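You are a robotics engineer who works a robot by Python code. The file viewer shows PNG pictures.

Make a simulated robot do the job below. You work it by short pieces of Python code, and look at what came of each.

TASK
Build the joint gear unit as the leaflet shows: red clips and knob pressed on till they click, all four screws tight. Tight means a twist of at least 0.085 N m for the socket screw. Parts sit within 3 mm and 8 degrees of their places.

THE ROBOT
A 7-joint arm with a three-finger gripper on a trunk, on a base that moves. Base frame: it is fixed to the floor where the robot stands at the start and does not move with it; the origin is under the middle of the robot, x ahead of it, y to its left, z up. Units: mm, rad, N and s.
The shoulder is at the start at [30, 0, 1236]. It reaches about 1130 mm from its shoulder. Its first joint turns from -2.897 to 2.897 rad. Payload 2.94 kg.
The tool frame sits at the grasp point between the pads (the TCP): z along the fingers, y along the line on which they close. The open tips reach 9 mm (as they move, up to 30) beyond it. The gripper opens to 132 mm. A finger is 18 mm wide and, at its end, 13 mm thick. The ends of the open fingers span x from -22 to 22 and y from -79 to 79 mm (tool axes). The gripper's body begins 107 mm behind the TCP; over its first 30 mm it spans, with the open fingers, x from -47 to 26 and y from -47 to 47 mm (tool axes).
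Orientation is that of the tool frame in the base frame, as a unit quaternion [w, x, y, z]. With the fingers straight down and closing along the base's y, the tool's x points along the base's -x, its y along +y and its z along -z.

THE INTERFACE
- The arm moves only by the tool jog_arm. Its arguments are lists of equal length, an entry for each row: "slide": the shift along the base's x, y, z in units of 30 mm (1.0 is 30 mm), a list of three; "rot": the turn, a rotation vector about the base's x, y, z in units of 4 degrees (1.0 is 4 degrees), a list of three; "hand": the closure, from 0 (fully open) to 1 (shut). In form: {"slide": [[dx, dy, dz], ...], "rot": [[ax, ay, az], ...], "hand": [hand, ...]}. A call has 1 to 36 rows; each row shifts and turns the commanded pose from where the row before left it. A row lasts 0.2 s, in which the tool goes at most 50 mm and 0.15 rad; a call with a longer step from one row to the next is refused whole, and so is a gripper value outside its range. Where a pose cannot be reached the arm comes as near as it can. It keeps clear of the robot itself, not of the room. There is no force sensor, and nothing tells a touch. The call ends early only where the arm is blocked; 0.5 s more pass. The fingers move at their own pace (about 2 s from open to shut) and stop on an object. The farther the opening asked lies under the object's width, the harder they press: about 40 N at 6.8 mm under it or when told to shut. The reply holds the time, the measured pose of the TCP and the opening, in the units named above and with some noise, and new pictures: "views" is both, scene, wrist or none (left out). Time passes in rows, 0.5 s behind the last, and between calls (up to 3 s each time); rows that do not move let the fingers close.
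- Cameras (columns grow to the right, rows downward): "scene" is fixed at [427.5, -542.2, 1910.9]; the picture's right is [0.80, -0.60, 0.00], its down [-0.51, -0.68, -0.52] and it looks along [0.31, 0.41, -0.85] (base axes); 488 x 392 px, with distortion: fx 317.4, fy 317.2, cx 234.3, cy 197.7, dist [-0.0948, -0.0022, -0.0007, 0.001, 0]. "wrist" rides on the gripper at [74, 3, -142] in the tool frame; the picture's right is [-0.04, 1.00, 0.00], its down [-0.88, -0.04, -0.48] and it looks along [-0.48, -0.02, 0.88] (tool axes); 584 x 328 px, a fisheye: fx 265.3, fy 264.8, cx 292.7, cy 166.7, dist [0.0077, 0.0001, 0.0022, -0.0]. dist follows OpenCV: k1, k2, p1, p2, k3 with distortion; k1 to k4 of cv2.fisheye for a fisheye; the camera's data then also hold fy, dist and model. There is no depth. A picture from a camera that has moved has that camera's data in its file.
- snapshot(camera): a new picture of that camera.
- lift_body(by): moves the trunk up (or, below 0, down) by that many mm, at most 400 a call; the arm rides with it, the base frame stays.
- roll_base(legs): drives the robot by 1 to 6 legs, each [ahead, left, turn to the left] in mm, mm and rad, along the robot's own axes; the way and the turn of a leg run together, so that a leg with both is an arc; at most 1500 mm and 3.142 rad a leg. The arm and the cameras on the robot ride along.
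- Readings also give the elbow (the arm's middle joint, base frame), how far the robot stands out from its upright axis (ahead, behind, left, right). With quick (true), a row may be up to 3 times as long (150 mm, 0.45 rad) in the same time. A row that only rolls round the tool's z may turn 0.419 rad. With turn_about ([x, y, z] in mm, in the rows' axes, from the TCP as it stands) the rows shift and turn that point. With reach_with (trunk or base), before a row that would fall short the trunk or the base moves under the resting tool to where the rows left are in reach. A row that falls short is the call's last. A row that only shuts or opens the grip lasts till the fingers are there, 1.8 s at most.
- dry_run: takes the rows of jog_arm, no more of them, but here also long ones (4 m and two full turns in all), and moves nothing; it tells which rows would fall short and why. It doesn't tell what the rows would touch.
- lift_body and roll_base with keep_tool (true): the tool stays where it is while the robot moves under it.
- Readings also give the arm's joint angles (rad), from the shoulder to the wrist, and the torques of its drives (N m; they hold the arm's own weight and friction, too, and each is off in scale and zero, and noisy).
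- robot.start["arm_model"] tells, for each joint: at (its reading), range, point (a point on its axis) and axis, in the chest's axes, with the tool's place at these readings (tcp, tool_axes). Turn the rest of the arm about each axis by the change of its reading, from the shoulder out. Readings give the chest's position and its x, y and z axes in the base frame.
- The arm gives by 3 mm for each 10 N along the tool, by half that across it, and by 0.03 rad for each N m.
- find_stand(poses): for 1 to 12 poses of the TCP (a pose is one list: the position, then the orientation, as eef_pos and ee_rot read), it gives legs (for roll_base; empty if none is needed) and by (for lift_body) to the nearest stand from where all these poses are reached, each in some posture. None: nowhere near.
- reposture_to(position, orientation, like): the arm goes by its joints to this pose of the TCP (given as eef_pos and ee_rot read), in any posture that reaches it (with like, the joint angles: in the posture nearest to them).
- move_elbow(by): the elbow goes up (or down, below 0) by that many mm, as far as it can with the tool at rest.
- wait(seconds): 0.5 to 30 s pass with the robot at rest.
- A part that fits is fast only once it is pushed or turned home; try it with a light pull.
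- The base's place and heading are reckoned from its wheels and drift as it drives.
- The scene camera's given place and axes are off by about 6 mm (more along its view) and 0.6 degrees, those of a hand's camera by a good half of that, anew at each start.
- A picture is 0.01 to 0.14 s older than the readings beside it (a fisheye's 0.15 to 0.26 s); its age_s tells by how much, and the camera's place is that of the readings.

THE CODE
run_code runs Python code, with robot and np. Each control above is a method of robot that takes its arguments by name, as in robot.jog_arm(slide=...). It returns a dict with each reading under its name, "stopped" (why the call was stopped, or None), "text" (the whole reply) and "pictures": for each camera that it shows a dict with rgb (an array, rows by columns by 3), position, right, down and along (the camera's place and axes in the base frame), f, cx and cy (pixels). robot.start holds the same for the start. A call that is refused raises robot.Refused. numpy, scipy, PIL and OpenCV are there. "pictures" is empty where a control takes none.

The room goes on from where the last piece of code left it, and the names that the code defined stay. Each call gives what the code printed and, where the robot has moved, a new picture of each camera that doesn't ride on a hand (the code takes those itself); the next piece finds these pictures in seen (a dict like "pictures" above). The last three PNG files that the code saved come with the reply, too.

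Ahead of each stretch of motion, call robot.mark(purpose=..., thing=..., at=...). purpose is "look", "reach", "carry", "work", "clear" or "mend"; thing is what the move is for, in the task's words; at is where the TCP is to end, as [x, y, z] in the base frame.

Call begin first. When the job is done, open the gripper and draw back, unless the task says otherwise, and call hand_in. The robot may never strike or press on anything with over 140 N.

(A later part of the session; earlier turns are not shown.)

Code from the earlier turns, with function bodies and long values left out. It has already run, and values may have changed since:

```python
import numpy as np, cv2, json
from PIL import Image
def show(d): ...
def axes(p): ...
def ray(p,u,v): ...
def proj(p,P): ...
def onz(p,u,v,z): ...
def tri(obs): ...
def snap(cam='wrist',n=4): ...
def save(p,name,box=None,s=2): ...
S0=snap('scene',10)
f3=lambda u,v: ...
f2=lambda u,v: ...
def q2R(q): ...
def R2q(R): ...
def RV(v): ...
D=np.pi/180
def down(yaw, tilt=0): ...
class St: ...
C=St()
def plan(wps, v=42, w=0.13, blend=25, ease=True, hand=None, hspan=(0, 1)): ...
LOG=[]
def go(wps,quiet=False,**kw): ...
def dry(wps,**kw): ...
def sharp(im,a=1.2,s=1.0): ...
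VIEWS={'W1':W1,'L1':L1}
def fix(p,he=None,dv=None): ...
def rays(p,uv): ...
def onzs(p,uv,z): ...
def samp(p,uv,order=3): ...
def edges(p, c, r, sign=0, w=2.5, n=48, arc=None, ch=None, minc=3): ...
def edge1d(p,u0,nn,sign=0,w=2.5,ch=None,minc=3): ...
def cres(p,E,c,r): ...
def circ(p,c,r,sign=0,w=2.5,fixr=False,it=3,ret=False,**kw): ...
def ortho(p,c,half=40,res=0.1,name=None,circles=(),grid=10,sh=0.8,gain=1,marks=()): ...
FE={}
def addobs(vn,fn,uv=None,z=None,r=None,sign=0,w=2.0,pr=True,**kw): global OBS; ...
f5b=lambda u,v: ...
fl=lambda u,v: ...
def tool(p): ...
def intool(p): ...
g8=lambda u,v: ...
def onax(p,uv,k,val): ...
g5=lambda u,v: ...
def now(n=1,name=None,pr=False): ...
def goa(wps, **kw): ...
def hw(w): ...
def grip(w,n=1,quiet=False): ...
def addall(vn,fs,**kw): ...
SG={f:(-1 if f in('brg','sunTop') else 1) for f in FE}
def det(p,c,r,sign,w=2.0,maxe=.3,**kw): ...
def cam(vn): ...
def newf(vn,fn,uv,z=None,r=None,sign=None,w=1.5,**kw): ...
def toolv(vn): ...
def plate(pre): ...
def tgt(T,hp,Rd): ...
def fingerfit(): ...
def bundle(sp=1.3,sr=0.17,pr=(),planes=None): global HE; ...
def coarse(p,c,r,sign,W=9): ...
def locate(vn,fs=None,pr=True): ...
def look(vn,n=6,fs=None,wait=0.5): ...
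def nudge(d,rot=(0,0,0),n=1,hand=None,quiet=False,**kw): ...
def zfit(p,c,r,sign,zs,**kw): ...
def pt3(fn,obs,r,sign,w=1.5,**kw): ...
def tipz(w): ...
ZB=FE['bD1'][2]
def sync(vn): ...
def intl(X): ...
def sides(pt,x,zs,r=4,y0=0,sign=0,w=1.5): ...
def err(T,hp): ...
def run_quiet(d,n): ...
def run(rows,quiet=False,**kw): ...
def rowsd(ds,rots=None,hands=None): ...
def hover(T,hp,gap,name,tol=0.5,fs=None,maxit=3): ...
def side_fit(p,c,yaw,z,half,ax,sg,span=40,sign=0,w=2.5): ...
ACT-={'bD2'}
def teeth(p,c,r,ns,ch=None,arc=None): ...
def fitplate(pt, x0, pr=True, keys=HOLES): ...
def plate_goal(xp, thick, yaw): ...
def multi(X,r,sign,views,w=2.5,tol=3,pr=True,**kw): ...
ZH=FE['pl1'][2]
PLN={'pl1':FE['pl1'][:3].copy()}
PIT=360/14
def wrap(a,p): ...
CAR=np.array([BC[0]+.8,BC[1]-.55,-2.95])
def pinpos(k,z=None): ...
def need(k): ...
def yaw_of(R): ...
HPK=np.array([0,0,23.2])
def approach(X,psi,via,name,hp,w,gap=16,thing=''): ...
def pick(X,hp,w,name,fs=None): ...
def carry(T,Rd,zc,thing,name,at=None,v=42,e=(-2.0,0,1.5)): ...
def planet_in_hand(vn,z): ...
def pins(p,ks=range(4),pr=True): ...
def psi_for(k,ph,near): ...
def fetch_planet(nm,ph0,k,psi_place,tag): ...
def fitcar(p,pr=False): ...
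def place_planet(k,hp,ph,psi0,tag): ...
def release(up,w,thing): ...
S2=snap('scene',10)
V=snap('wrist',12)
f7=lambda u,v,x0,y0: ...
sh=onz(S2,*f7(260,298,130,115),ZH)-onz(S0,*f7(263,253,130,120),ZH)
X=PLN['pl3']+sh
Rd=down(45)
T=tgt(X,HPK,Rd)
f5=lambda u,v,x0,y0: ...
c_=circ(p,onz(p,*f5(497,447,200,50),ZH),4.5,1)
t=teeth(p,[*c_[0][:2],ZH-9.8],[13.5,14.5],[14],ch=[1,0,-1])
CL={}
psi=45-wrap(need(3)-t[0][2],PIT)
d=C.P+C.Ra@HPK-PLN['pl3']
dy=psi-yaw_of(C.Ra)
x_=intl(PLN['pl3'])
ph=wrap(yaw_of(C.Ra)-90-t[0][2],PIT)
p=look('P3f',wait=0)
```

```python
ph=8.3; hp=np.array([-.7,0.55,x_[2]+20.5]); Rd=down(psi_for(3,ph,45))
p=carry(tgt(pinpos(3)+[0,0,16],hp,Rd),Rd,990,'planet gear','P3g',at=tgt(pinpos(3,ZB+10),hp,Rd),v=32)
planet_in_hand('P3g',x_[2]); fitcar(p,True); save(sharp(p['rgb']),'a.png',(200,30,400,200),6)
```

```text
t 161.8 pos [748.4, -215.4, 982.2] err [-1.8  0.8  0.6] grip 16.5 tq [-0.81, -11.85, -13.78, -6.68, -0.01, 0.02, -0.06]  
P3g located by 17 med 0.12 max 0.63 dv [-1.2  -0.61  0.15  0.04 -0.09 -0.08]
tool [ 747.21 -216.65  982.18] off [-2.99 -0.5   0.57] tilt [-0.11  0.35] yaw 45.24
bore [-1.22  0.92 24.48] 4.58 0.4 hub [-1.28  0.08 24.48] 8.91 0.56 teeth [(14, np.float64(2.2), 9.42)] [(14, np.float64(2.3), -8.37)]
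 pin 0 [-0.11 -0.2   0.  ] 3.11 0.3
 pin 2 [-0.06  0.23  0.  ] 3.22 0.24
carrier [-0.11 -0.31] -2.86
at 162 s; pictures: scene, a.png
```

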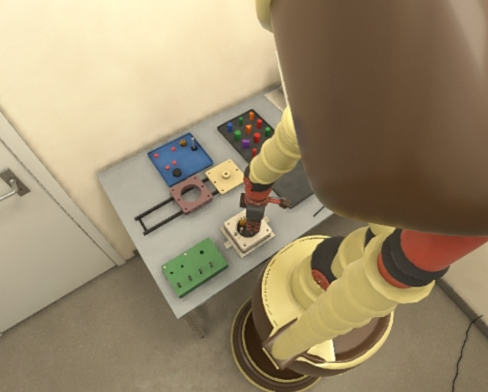

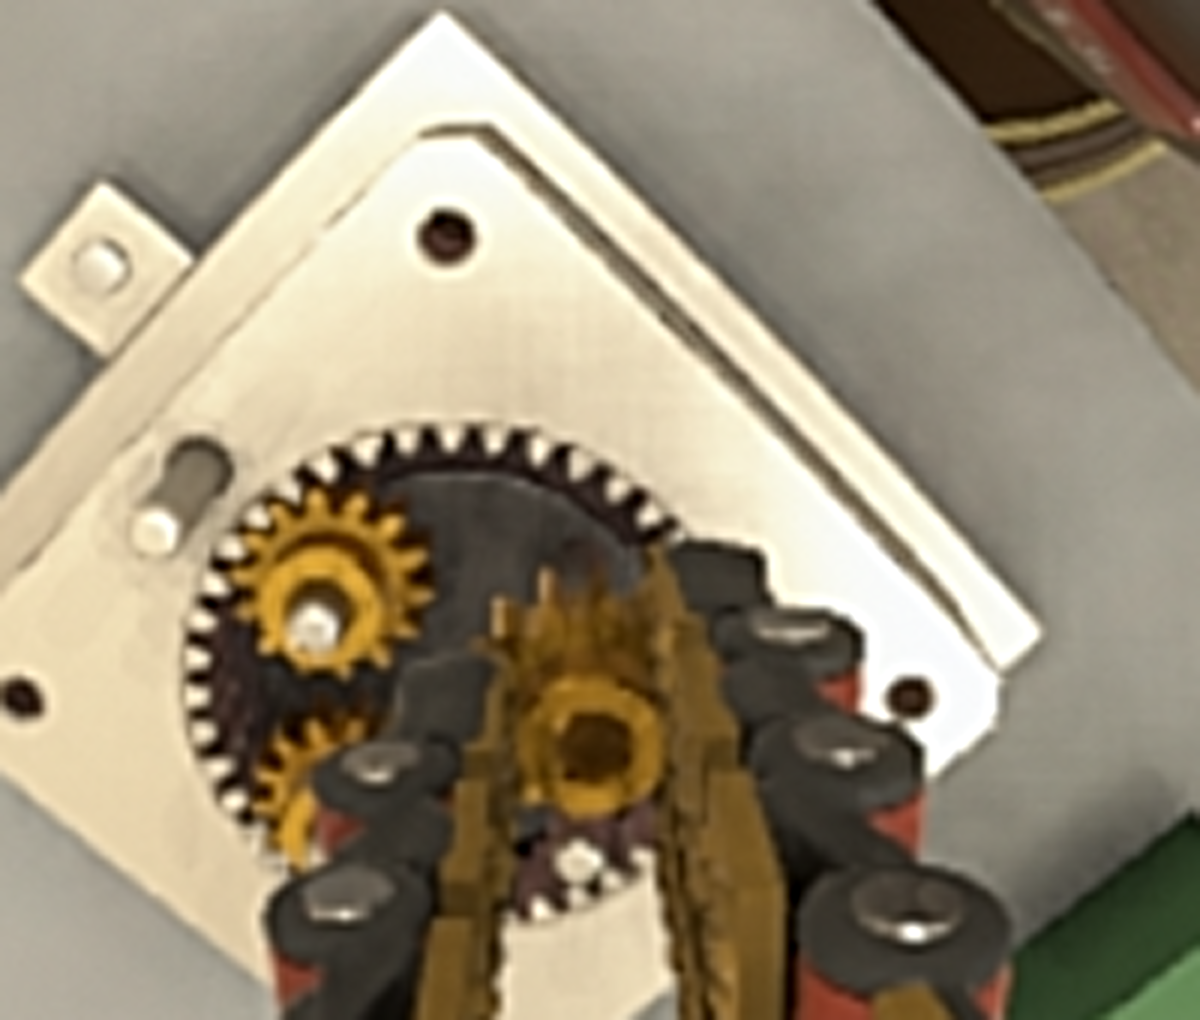

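```python
def crops(vs,box=(270,112,325,175),s=10,name='a.png',g=1.4):
    Image.fromarray(np.hstack([(255*(np.clip(cv2.resize(sharp(VIEWS[v]['rgb'])[box[1]:box[3],box[0]:box[2]],None,fx=s,fy=s,interpolation=cv2.INTER_CUBIC),0,255)/255)**(1/g)).astype(np.uint8) for v in vs])).save(name)
crops(['P3e','P3f','P3g'])
```

```text
at 162 s; pictures: a.png
```

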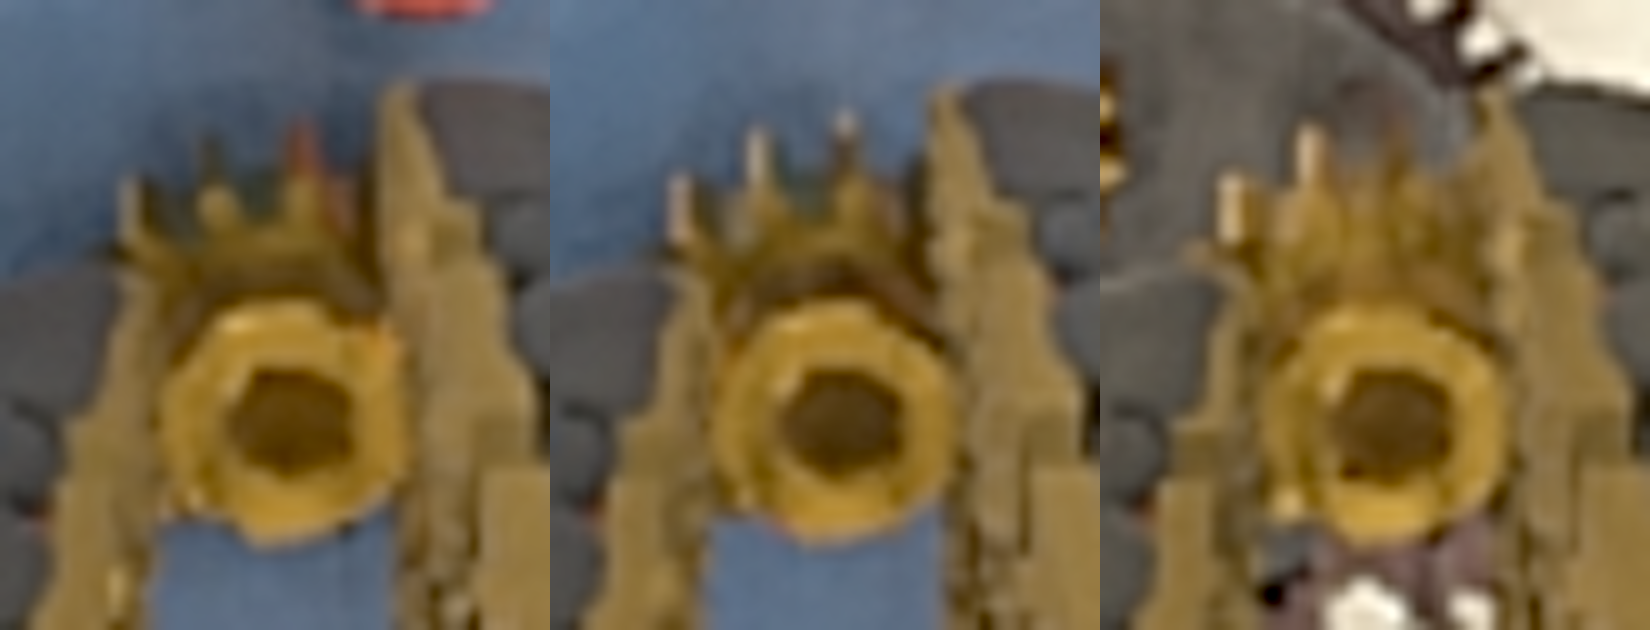

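```python
CAR[2]=-2.5
h=place_planet(3,np.array([-.7,.5,x_[2]+20.5]),8.3,45,'P3')
```

```text
P3d located by 17 med 0.18 max 0.66 dv [-0.9  -1.26  1.24  0.08 -0.12 -0.04]
tool [ 748.59 -217.06  969.74] off [-2.43 -1.4   1.21] tilt [-0.01  0.22] yaw 46.07
  err [ 0.55 -0.73  2.64] tool axes [ 0.89  0.13 -2.64]
P3e_0 located by 16 med 0.12 max 1.16 dv [-0.25 -0.2  -0.33  0.1   0.09  0.01]
tool [ 748.54 -216.38  968.26] off [-1.93 -1.44  1.17] tilt [-0.13  0.27] yaw 46.06
  err [ 0.4  -0.    1.16] tool axes [ 0.28 -0.28 -1.16]
t 166.3 pos [747.9, -215.2, 959.3] err [-2.3 -0.3  1.4] grip 16.5 tq [-0.11, -12.56, -13.67, -6.44, 0.08, 0.03, -0.06]  
t 167.2 pos [748.8, -217.1, 944.5] err [-1.4 -2.2  1.6] grip 16.5 tq [0.34, -13.52, -14.3, -5.62, 0.08, 0.03, -0.06]  
t 167.9 pos [749.3, -216.8, 938.6] err [-0.9 -1.9  4.7] grip 16.5 tq [-0.55, -12.12, -12.68, -5.29, 0.08, -0.23, 0.0]  
P3h located by 14 med 0.12 max 0.64 dv [-2.1  -1.89  0.41  0.08 -0.2  -0.12]
tool [ 747.46 -216.71  939.74] off [-2.73 -1.77  5.81] tilt [0.03 0.18] yaw 45.99
hub top above base 33.43
at 168 s; pictures: scene, a.png
```

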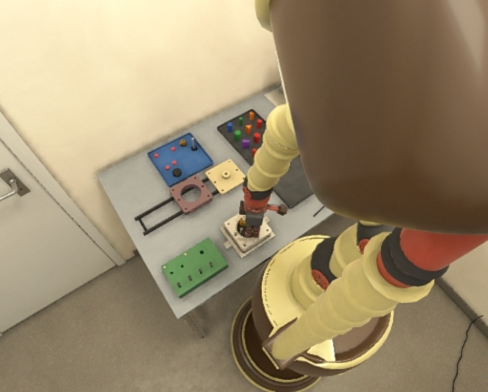

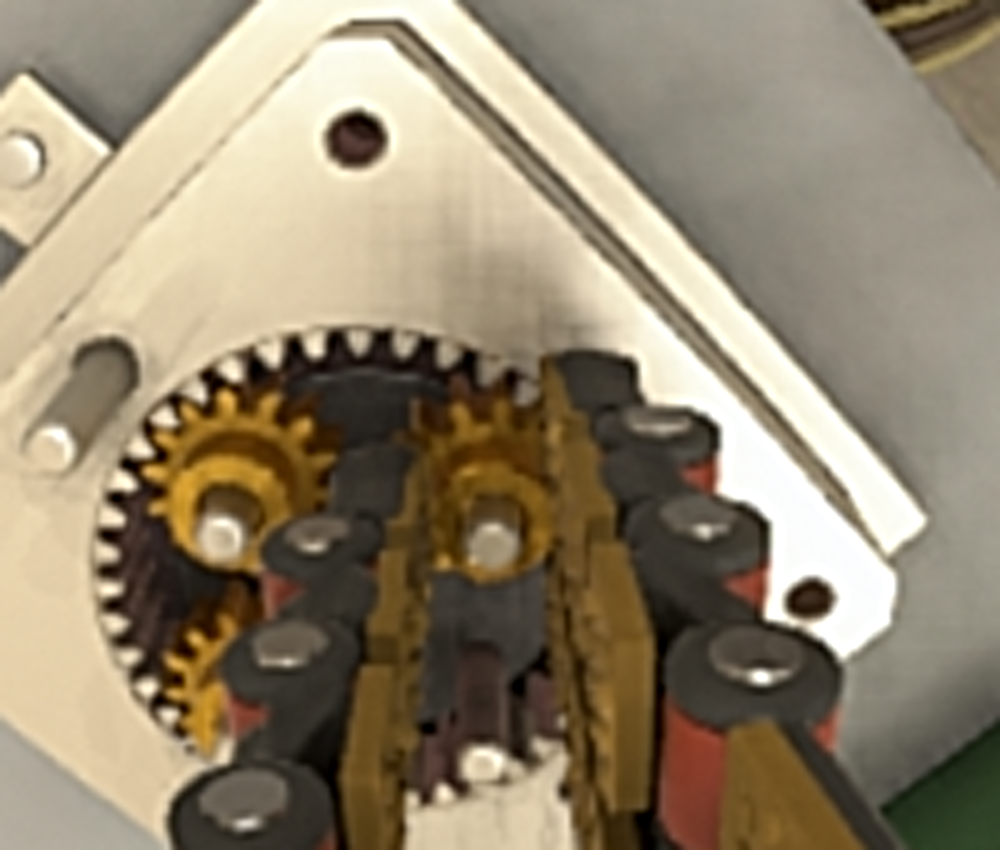

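```python
release(3.5,23,'planet gear')
p=look('P3i'); fitcar(p,True)
def hubz(p,k,zs=(30,32,34)):
    o=pins(p,[k],False); c=o[k] if k in o else pinpos(k)
    u=(c[:2]-p['position'][:2]); u/=np.linalg.norm(u); a0=np.arctan2(-u[1],-u[0])/D
    out=[]
    for z in zs:
        q=circ(p,[c[0],c[1],ZB+z],8.8,-1,w=2.5,fixr=True,arc=[(a0-75,a0+76)]); out.append((z,round(float((q[0][:2]-c[:2])@u),2),q[2]))
    return out
for k in(0,3): print(k,hubz(p,k))
print(1,hubz(cam('P2i'),1), 0, hubz(cam('P1i'),0))
crops(['P1i','P2i','P3h','P3i'],s=8)
```

```text
P3i located by 15 med 0.16 max 0.67 dv [-1.22 -0.6  -0.1   0.08 -0.08  0.06]
tool [ 747.67 -216.64  939.07] off [-2.52 -1.7   1.64] tilt [-0.07  0.23] yaw 46.02
 pin 0 [-0.11  0.64  0.  ] 4.01 0.36
 pin 2 [ 0.24 -0.15  0.  ] 3.21 0.28
 pin 3 [ 0.05 -0.02  0.  ] 3.13 0.26
carrier [-0.14 -0.16] -1.87
0 [(30, 0.61, 0.47), (32, -0.28, 0.5), (34, -1.18, 0.53)]
3 [(30, 0.79, 0.61), (32, -0.05, 0.56), (34, -0.9, 0.69)]
1 [(30, 0.41, 0.52), (32, -0.43, 0.55), (34, -1.26, 0.58)] 0 [(30, 0.55, 0.6), (32, -0.28, 0.62), (34, -1.1, 0.65)]
at 169 s; pictures: scene, a.png
```

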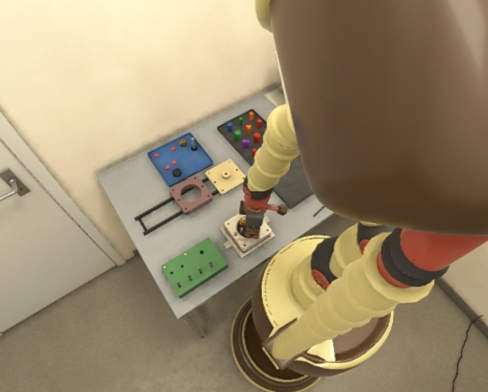

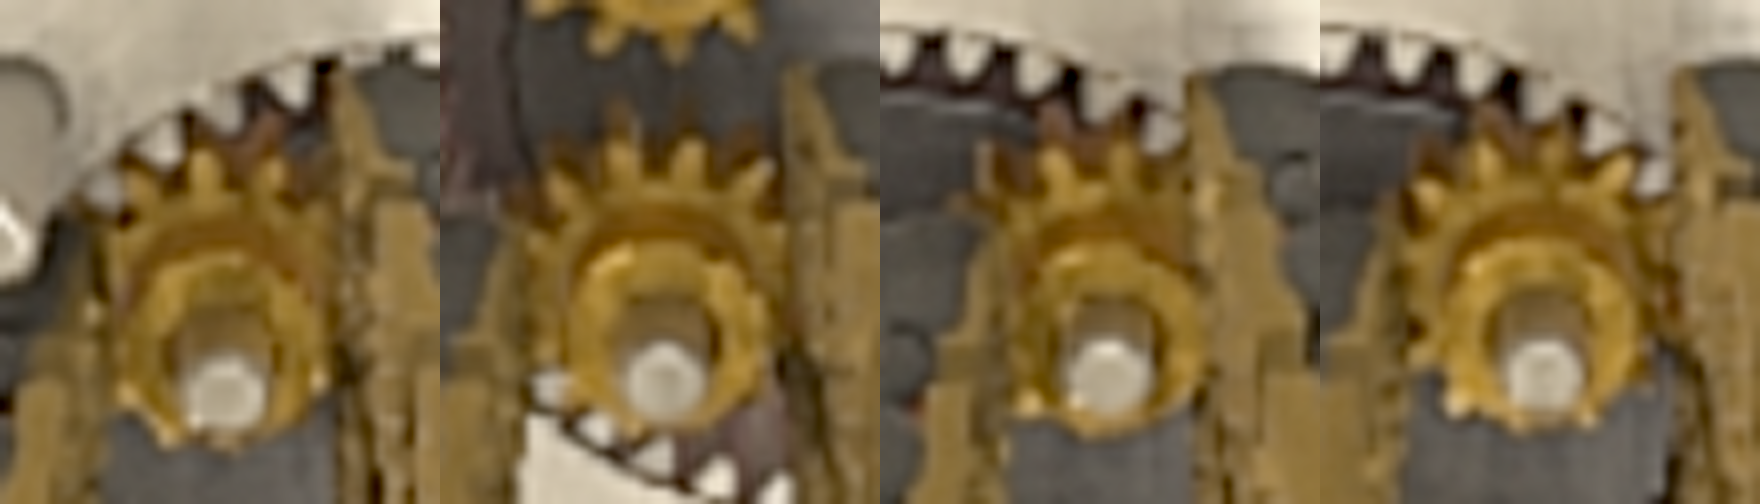

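```python
def lift_check(wlo,whi,h=14):
    r=run(rowsd([[0,0,2],[0,0,4.5],[0,0,h-6.5]]))
    assert wlo<r['grip_width']<whi,'lost'
psi=45+wrap(135-wrap(need(2)-11.8,PIT)-45,PIT); print('pick yaw',psi)
p=approach(PLN['pl4'],psi,[([C.P[0],C.P[1],990],C.Ra)],'P4a',HPK,30,thing='planet gear')
t=teeth(p,[*PLN['pl4'][:2],ZH-9.8],[13.5,14.5],[14],ch=[1,0,-1]); print('phase',t,circ(p,PLN['pl4'],4.5,1)); err(PLN['pl4'],HPK)
save(p,'a.png',None,2)
```

```text
pick yaw 32.96891193061103
t 173.0 pos [782.8, 295.5, 921.5] err [-0.8 -0.6  0.4] grip 30.2 tq [-0.46, -42.86, -23.42, -13.06, 0.02, 0.01, -0.05]  
P4a located by 2 med 0.0 max 0.0 dv [-0.4  -0.9  -0.36 -0.03  0.01  0.  ]
tool [782.57 295.31 920.85] off [-0.99 -0.76 -0.28] tilt [ 0.03 -0.16] yaw 33.36
phase [(14, np.float64(8.7), 11.86)] (array([782.05725802, 296.06979838, 883.43055861]), np.float64(4.437711001185514), 0.21, 48)
  err [ 0.52 -0.83 14.22] tool axes [  1.02   0.04 -14.21]
at 174 s; pictures: scene, a.png
```

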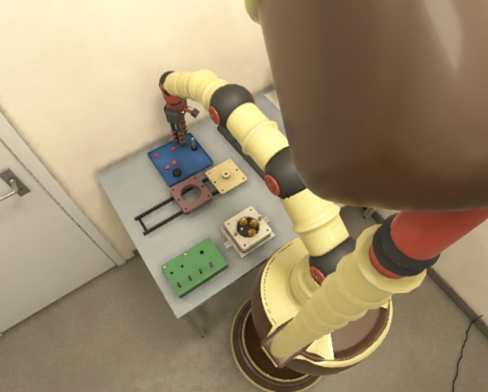

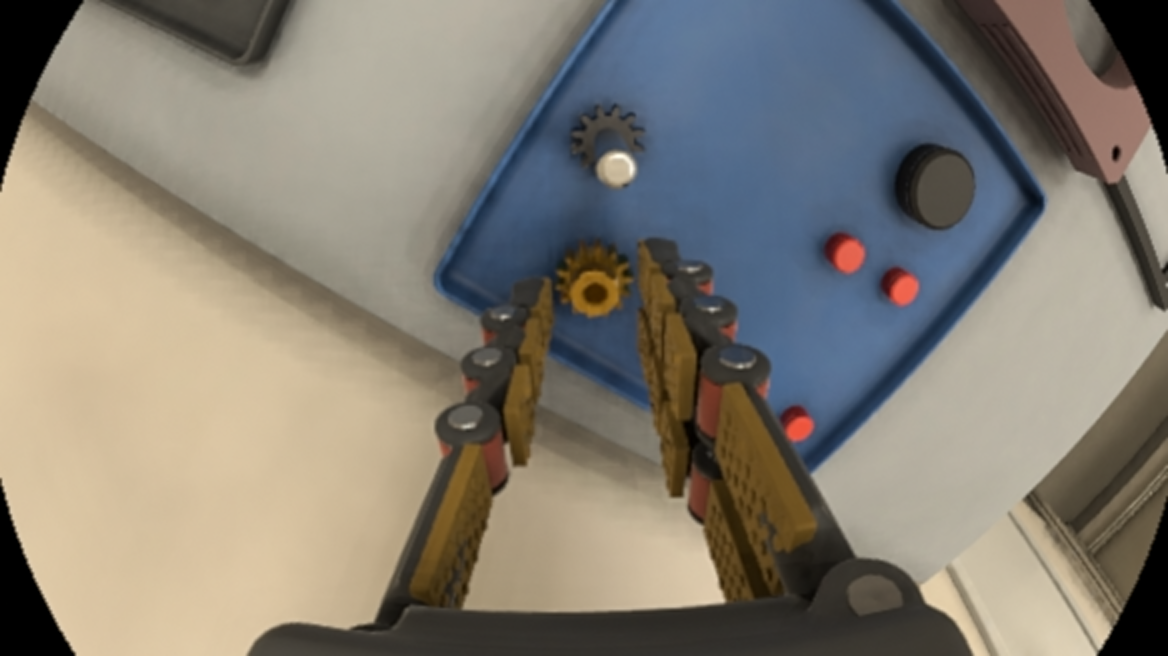

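```python
CH={}
_det=det
def det(p,c,r,sign,w=2.0,maxe=.3,**kw):
    for f,ch in CH.items():
        if f in FE and np.allclose(FE[f][:3],c): kw.setdefault('ch',ch); maxe=max(maxe,.45)
    return _det(p,c,r,sign,w,maxe,**kw)
for nm,X in CL.items(): FE[nm]=np.r_[X,7.]; SG[nm]=-1; CH[nm]=[1,0,0]; ACT.add(nm)
locate('P4a'); sync('P4a')
ACT.discard('pl4')
p,x_=pick(PLN['pl4'],HPK,0,'P4b'); ph=wrap(yaw_of(C.Ra)-90-11.85,PIT); print(ph); b,o,_=planet_in_hand('P4b',x_[2])
lift_check(14.5,17.5)
hp=np.array([(b[0]+o[0])/2,0.5,x_[2]+20.5]); Rd=down(psi_for(2,ph,135)); print(yaw_of(Rd))
p=carry(tgt(pinpos(2)+[0,0,40],hp,Rd),Rd,1005,'planet gear','P4c',at=tgt(pinpos(2,ZB+10),hp,Rd),v=34)
planet_in_hand('P4c',x_[2]); fitcar(p,True); save(p,'a.png',None,3); crops(['P4b','P4c'],name='b.png')
```

```text
P4a located by 5 med 0.08 max 0.25 dv [-0.09 -0.79 -0.65 -0.03  0.12  0.02]
t 175.9 pos [782.1, 297.8, 907.5] err [-1.   1.   0.4] grip 16.0 tq [-0.77, -44.04, -24.15, -13.12, 0.03, 0.15, 0.04]  
P4b located by 4 med 0.05 max 0.26 dv [ 0.13  1.28 -0.04 -0.06  0.09  0.11]
tool [781.44 296.84 905.95] off [-1.62  0.06 -1.17] tilt [-0.11 -0.35] yaw 33.47
  in tool [ 0.89 -0.21 22.53]
8.764197030381094
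bore [ 0.78  0.64 22.53] 4.32 0.35 hub [ 0.55  0.18 22.53] 8.76 0.52 teeth [(14, np.float64(3.9), 5.7)] [(14, np.float64(2.4), 4.69)]
t 177.0 pos [780.9, 296.7, 921.5] err [-2.2 -0.1  0.4] grip 16.0 tq [-1.37, -42.83, -23.59, -13.3, 0.05, 0.12, 0.0]  
135.45242795691294
t 181.8 pos [721.1, -190.8, 1004.0] err [-2.4 -1.6  0.3] grip 16.0 tq [0.07, -11.42, -14.32, -8.24, 0.05, 0.11, -0.04]  
P4c located by 10 med 0.2 max 0.66 dv [-0.39 -0.87  1.18 -0.08 -0.06 -0.13]
tool [ 721.4  -191.52 1005.21] off [-2.08 -2.33  1.56] tilt [0.03 0.51] yaw 135.03
bore [ 0.34  0.18 22.53] 4.78 0.27 hub [ 1.21 -0.14 22.53] 8.2 0.62 teeth [(14, np.float64(2.1), 6.95)] [(14, np.float64(7.2), -6.77)]
 pin 0 [0.3  0.14 0.  ] 3.01 0.28
 pin 1 [0.63 0.2  0.  ] 3.07 0.32
 pin 2 [0.03 0.05 0.  ] 3.31 0.45
 pin 3 [0.01 0.35 0.  ] 2.8 0.14
carrier [0.08 0.01] -2.16
at 182 s; pictures: scene, a.png, b.png
```

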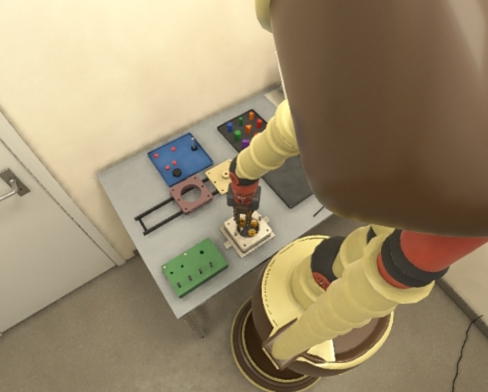

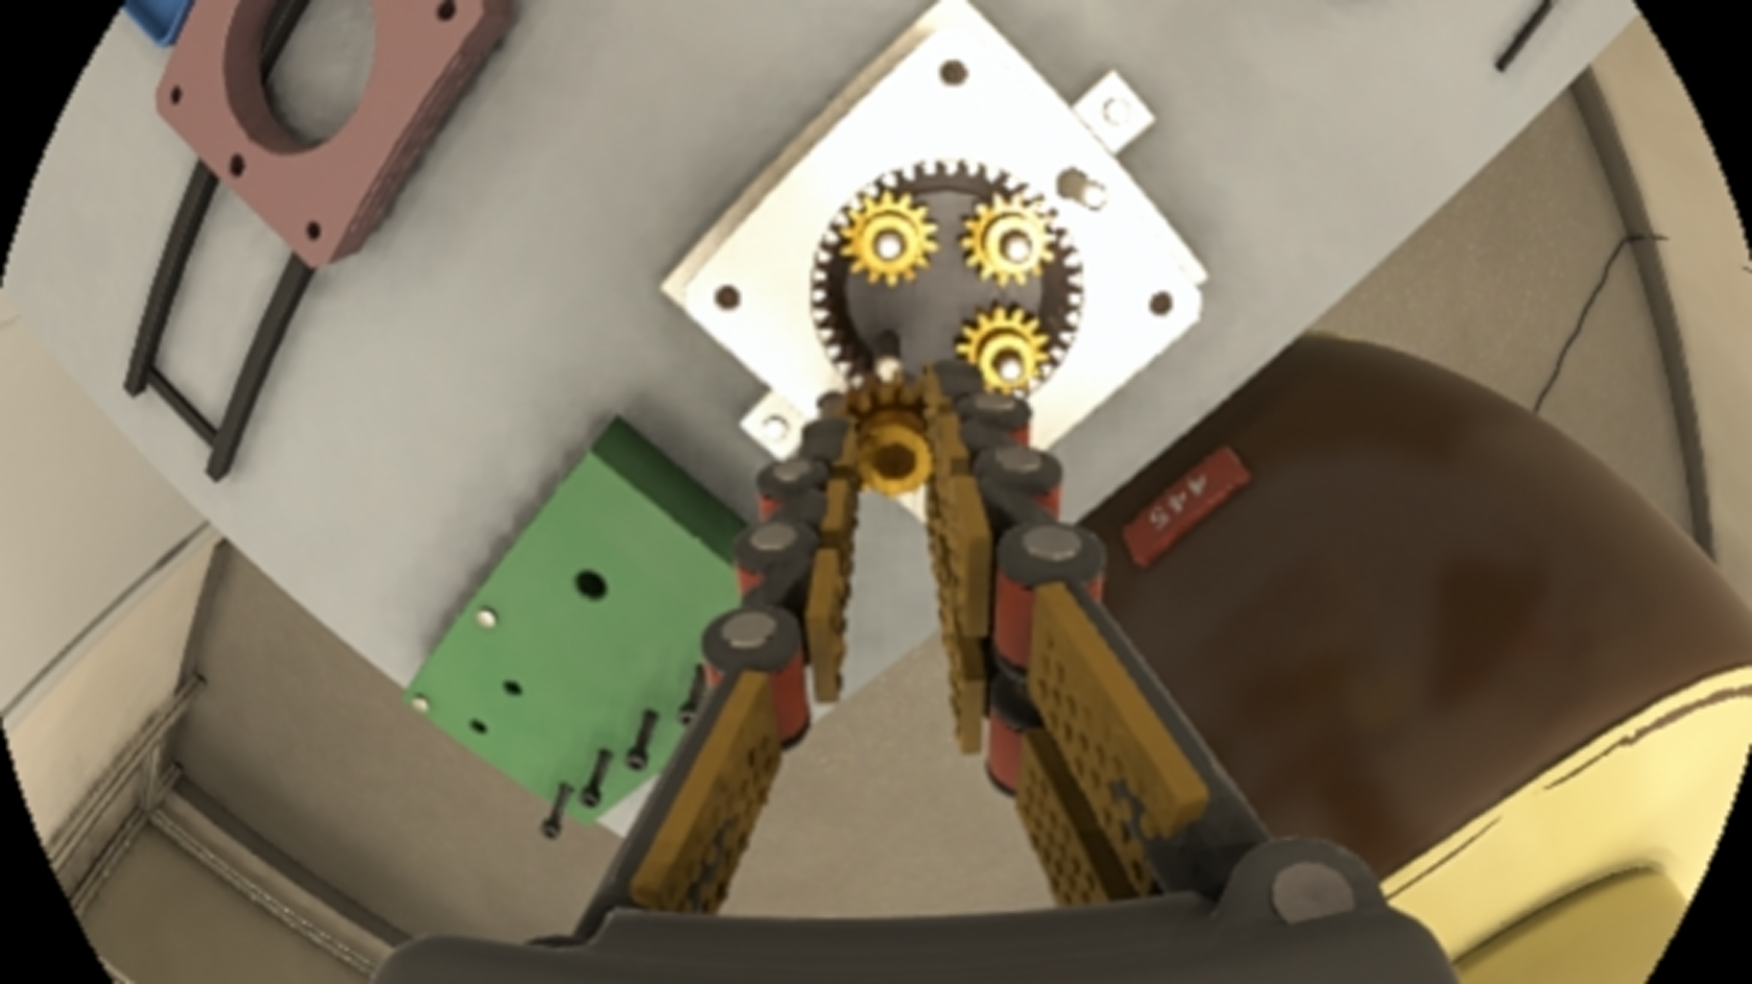

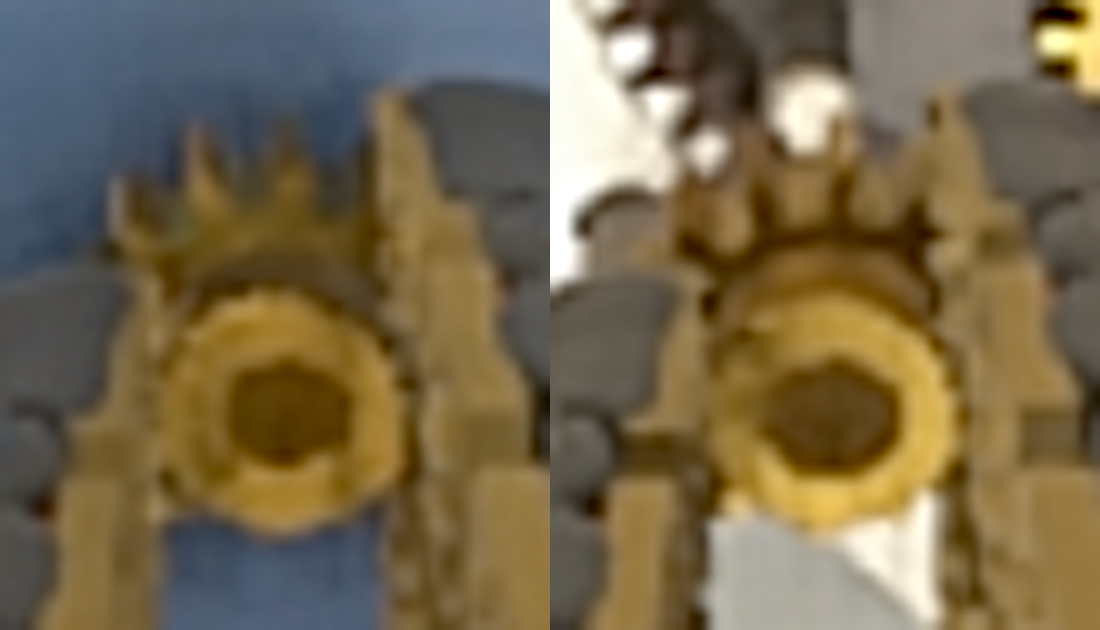

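```python
h=place_planet(2,np.array([.6,.45,x_[2]+20.5]),6.2,135,'P4')
```

```text
P4d located by 9 med 0.18 max 0.52 dv [ 0.55  0.43 -0.18  0.08  0.17 -0.18]
tool [ 722.46 -187.89  967.62] off [-1.41 -1.36  2.03] tilt [-0.24 -0.08] yaw 134.23
  err [0.49 0.91 2.47] tool axes [ 0.97 -0.32 -2.47]
P4e_0 located by 9 med 0.2 max 0.59 dv [ 0.94 -0.85 -0.02 -0.07  0.03 -0.09]
tool [ 721.87 -188.87  965.54] off [-1.51 -1.43  1.21] tilt [-0.13 -0.14] yaw 134.26
  err [-0.01 -0.11  0.38] tool axes [-0.09  0.07 -0.38]
t 186.3 pos [721.4, -188.4, 956.5] err [-2.  -1.   0.6] grip 16.0 tq [-0.48, -14.5, -15.09, -6.67, 0.21, -0.1, -0.05]  
t 187.2 pos [722.4, -187.9, 941.9] err [-1.  -0.5  1. ] grip 16.0 tq [-0.74, -14.82, -14.53, -5.72, 0.12, 0.01, -0.08]  
t 187.8 pos [720.8, -187.1, 937.4] err [-2.6  0.3  5.5] grip 16.0 tq [-0.43, -10.92, -11.99, -5.54, -0.04, -0.33, 0.0]  
P4h located by 8 med 0.25 max 0.84 dv [ 0.55  0.41  0.23 -0.11 -0.03 -0.14]
tool [ 721.44 -188.59  936.89] off [-1.94 -1.23  4.96] tilt [-0.1  -0.18] yaw 134.24
hub top above base 32.54
at 188 s; pictures: scene, a.png
```

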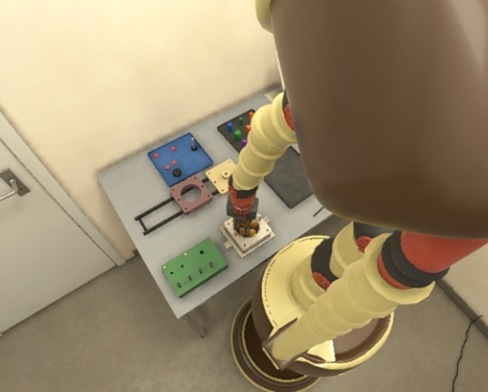

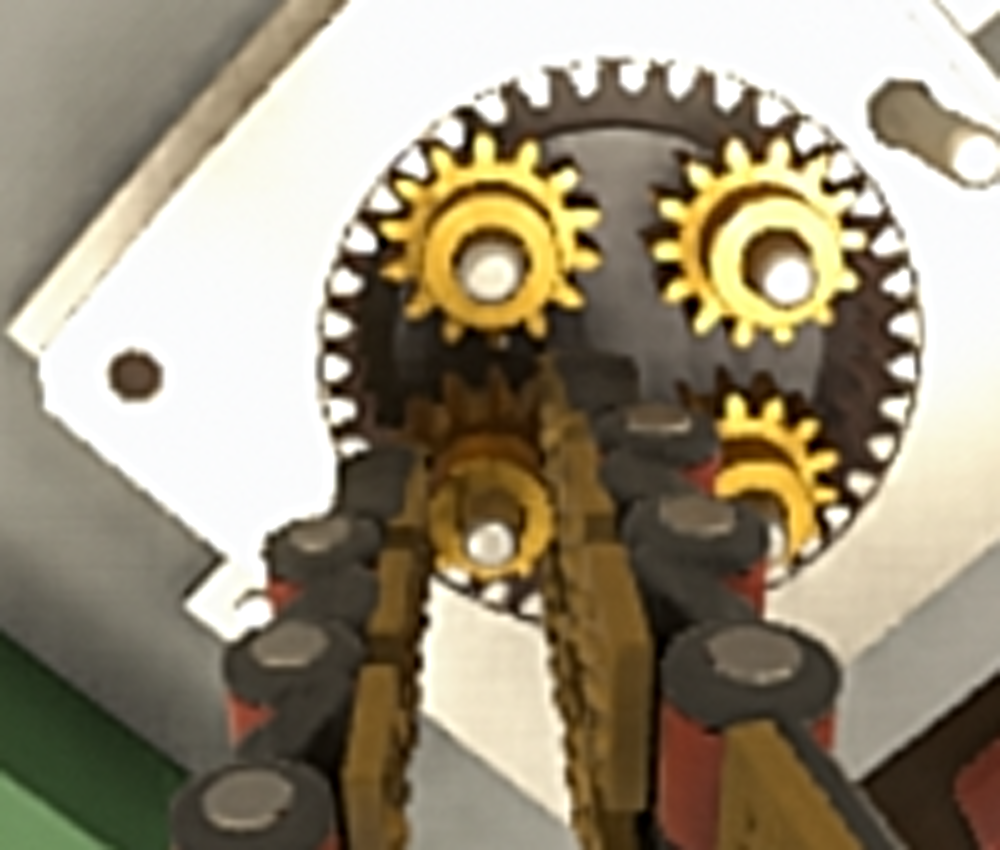

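```python
release(3,23,'planet gear')
p=look('P4i',wait=0); fitcar(p,True); print(hubz(p,2))
a=ortho(cam('P3d'),[690,265,871],half=85,res=.19); b=ortho(cam('P4a'),[690,265,871],half=85,res=.19); Image.fromarray(np.hstack([a,b])).save('a.png')
ortho(cam('T1'),[800,330,859.5],half=130,res=.3,name='b.png',grid=20)
for vn,nm in(('P3d','cl4'),('P4a','cl2'),('G1','cl1')):
    pp=cam(vn); c=CL[nm]; u=pp['position'][:2]-c[:2]; a0=np.arctan2(u[1],u[0])/D
    print(vn,[(z,((circ(pp,[c[0],c[1],z],7,-1,w=2.5,fixr=True,ch=[1,0,-1],arc=[(a0-60,a0+61)])[0]-c)[:2]@u/np.linalg.norm(u)).round(2)) for z in(860,862,864)])
```

```text
P4i located by 8 med 0.19 max 0.77 dv [ 0.7   0.61 -0.58 -0.16 -0.09 -0.13]
tool [ 721.27 -187.77  936.17] off [-2.12 -0.41  1.23] tilt [ 0.11 -0.38] yaw 134.33
 pin 0 [-0.83 -0.37  0.  ] 2.79 0.28
 pin 1 [-0.41 -0.16  0.  ] 2.76 0.32
 pin 2 [-0.67  0.46  0.  ] 2.86 0.25
carrier [-0.62 -0.01] -2.99
[(30, 1.17, 0.24), (32, 0.36, 0.27), (34, -0.47, 0.3)]
P3d [(860, np.float64(0.0)), (862, np.float64(0.0)), (864, np.float64(0.0))]
P4a [(860, np.float64(-2.17)), (862, np.float64(-0.64)), (864, np.float64(0.89))]
G1 [(860, np.float64(-3.41)), (862, np.float64(-1.44)), (864, np.float64(0.56))]
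at 189 s; pictures: scene, a.png, b.png
```

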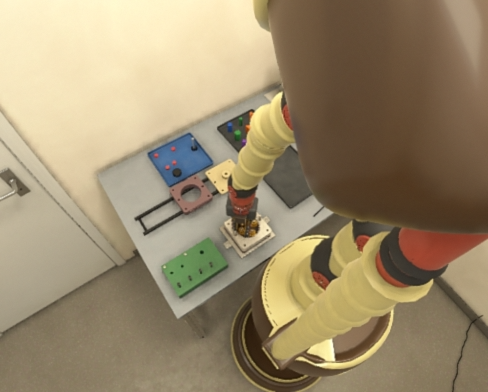

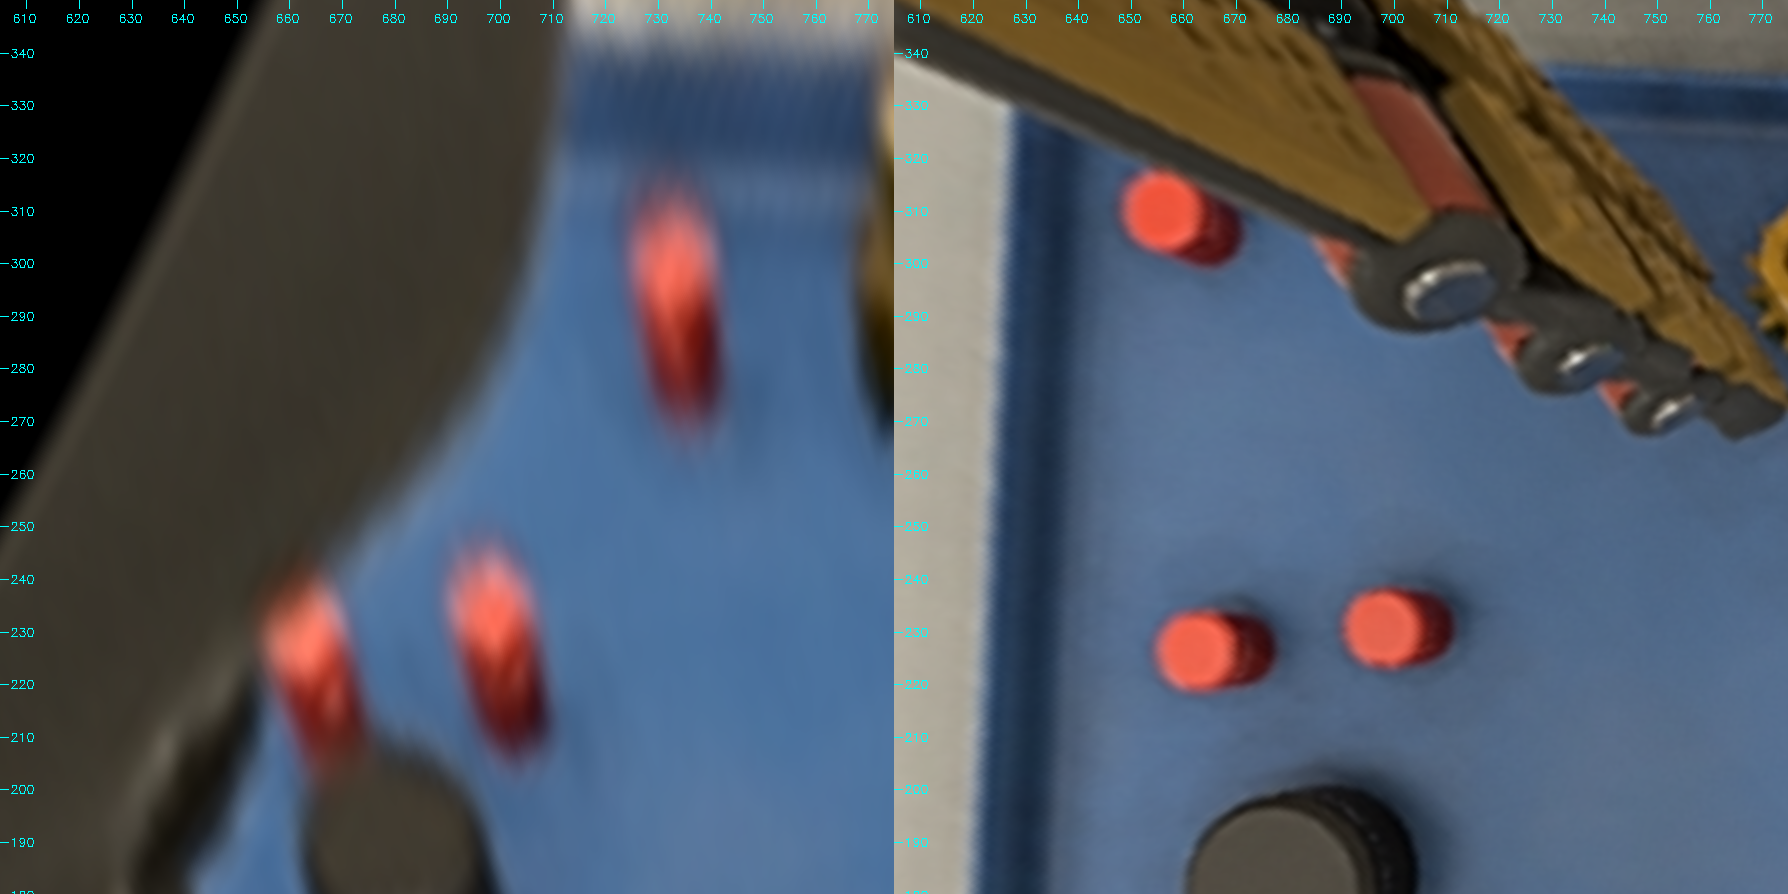

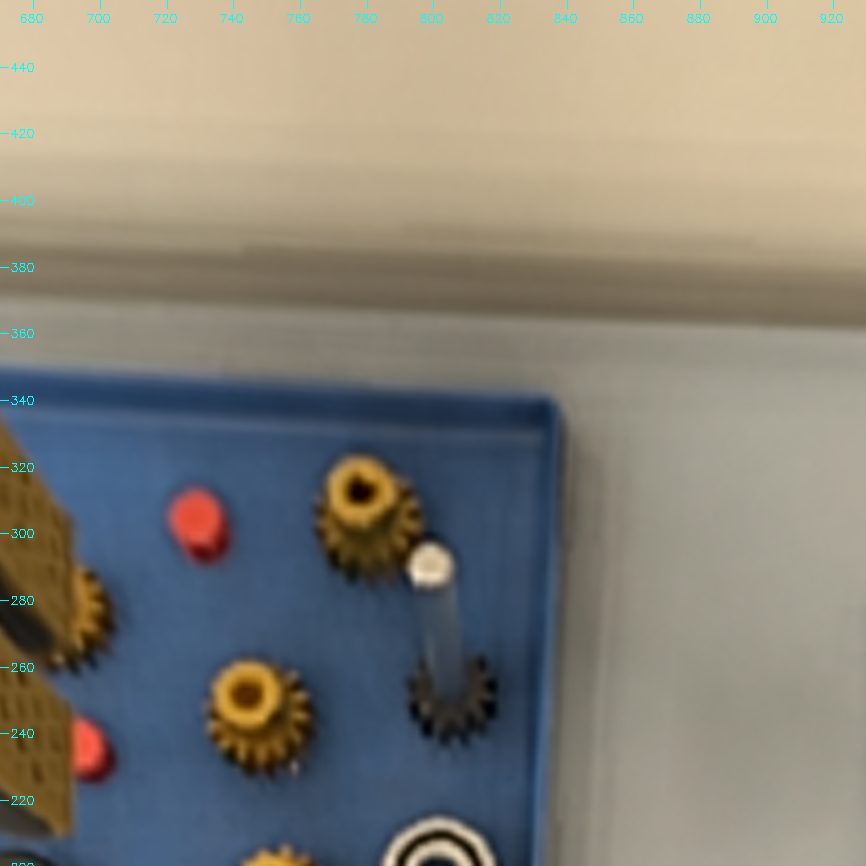

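```python
HCK=np.array([0,0,22.8]); ZCL=873.2
for nm in CL: CL[nm][2]=ZCL
def clip_in_hand(vn,z):
    pt=intool(VIEWS[vn]); q=circ(pt,[0,0.5,z],7,-1,w=2.5,ch=[1,-.5,0],arc=[(-50,51),(110,251)],fixr=True); q2=circ(pt,[0,0.5,z],7,1,w=2.5,ch=[-1,1,0],arc=[(60,301)],fixr=True)
    print('clip top',q[0].round(2),q[2],q2[0].round(2),q2[2]); return q[0]
p=approach(CL['cl1'],135,[([C.P[0],C.P[1],990],C.Ra)],'K1a',HCK,23,thing='red clip')
c_=circ(p,CL['cl1'],7,-1,ch=[1,0,0],arc=[(120,330)],fixr=True); print(c_,CL['cl1']); err(CL['cl1'],HCK); save(p,'a.png',None,2)
```

```text
t 192.1 pos [700.0, 229.9, 911.0] err [-1.1 -0.6  0.5] grip 22.7 tq [0.14, -38.62, -22.11, -12.23, -0.16, 0.17, 0.06]  
K1a located by 13 med 0.09 max 0.33 dv [ 1.41  0.01 -0.36 -0.16 -0.05  0.04]
tool [700.04 228.61 910.98] off [-1.04 -1.87  0.48] tilt [-0.46  0.13] yaw 134.94
(array([699.44298448, 230.77596907, 873.2       ]), 7, 0.56, 28) [699.58029114 230.48061577 873.2       ]
  err [ 0.28 -1.81 14.98] tool axes [ -1.14   1.37 -14.99]
at 193 s; pictures: scene, a.png
```

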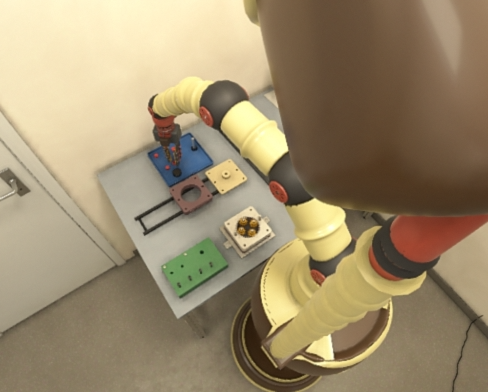

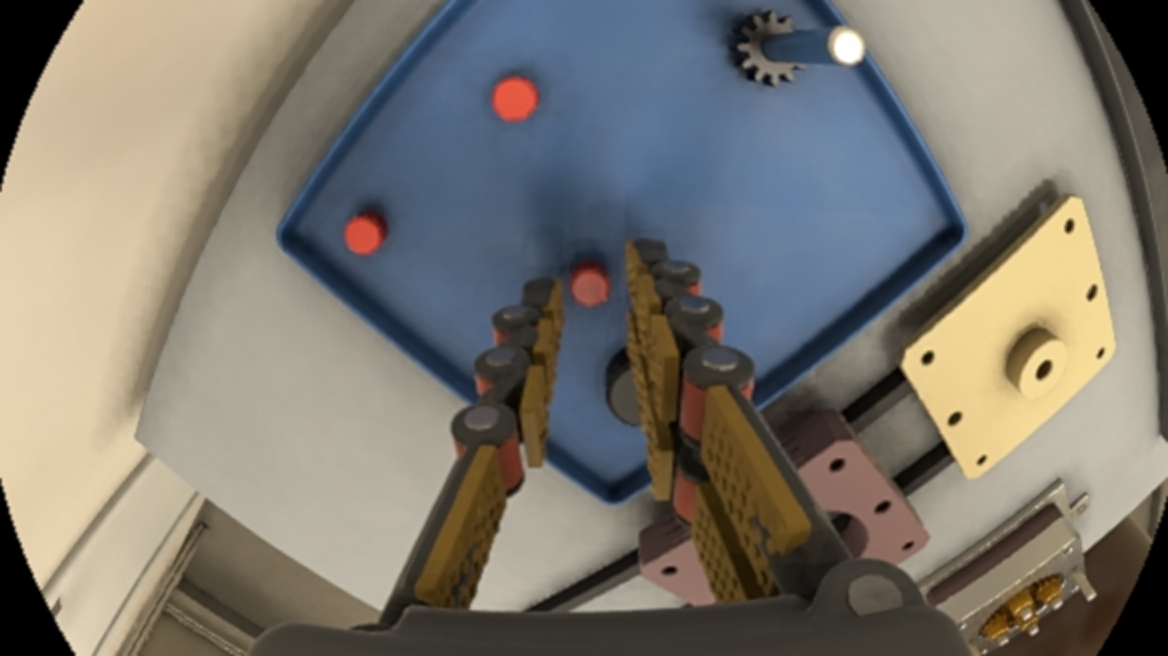

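```python
def fetch_clip(nm,k,psi,tag):
    ACT.discard(nm)
    p,x_=pick(CL[nm],HCK,0,tag+'b'); c0=clip_in_hand(tag+'b',x_[2])
    lift_check(10,14.5)
    hp=np.array([c0[0],c0[1],x_[2]+10]); Rd=down(psi)
    p=carry(tgt(pinpos(k)+[0,0,24],hp,Rd),Rd,975,'red clip',tag+'c',at=tgt(pinpos(k,ZB+32),hp,Rd),v=34)
    c1=clip_in_hand(tag+'c',x_[2]); fitcar(p,True); save(sharp(p['rgb']),'a.png',(200,30,400,200),6); crops([tag+'b',tag+'c'],name='b.png')
    return np.array([c1[0],c1[1],x_[2]+10]),Rd
hp,Rd=fetch_clip('cl1',2,135,'K1')
```

```text
t 194.5 pos [699.6, 231.3, 895.8] err [-1.2 -1.   0.3] grip 13.8 tq [-0.2, -38.8, -22.47, -11.91, 0.02, 0.03, -0.03]  
K1b located by 13 med 0.11 max 0.27 dv [ 0.57 -0.82 -1.44 -0.13  0.12 -0.01]
tool [699.61 230.89 895.32] off [-1.2 -1.4 -0.2] tilt [-0.38  0.02] yaw 134.97
  in tool [-0.21  0.38 22.12]
clip top [-1.24  0.39 22.12] 0.65 [-0.99  0.33 22.12] 0.47
t 195.5 pos [700.1, 231.1, 911.0] err [-0.7 -1.2  1.5] grip 13.8 tq [-0.74, -38.37, -21.82, -11.94, -0.02, 0.01, 0.01]  
t 199.2 pos [721.3, -188.2, 977.6] err [-3.1 -0.9  0.9] grip 13.8 tq [-0.46, -13.03, -14.02, -7.03, -0.09, -0.07, -0.05]  
K1c located by 10 med 0.21 max 0.85 dv [-0.61 -2.    0.29  0.02 -0.03 -0.09]
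tool [ 721.87 -189.01  978.14] off [-2.58 -1.76  1.39] tilt [0.22 0.27] yaw 134.82
clip top [-1.82  0.3  22.12] 0.42 [-1.08  0.32 22.12] 0.54
 pin 0 [0.19 0.8  0.  ] 3.31 0.2
 pin 1 [0.57 0.51 0.  ] 3.37 0.12
 pin 2 [ 0.08 -0.13  0.  ] 2.64 0.31
 pin 3 [0.16 0.41 0.  ] 2.95 0.23
carrier [-0.39  0.37] -2.7
at 200 s; pictures: scene, a.png, b.png
```

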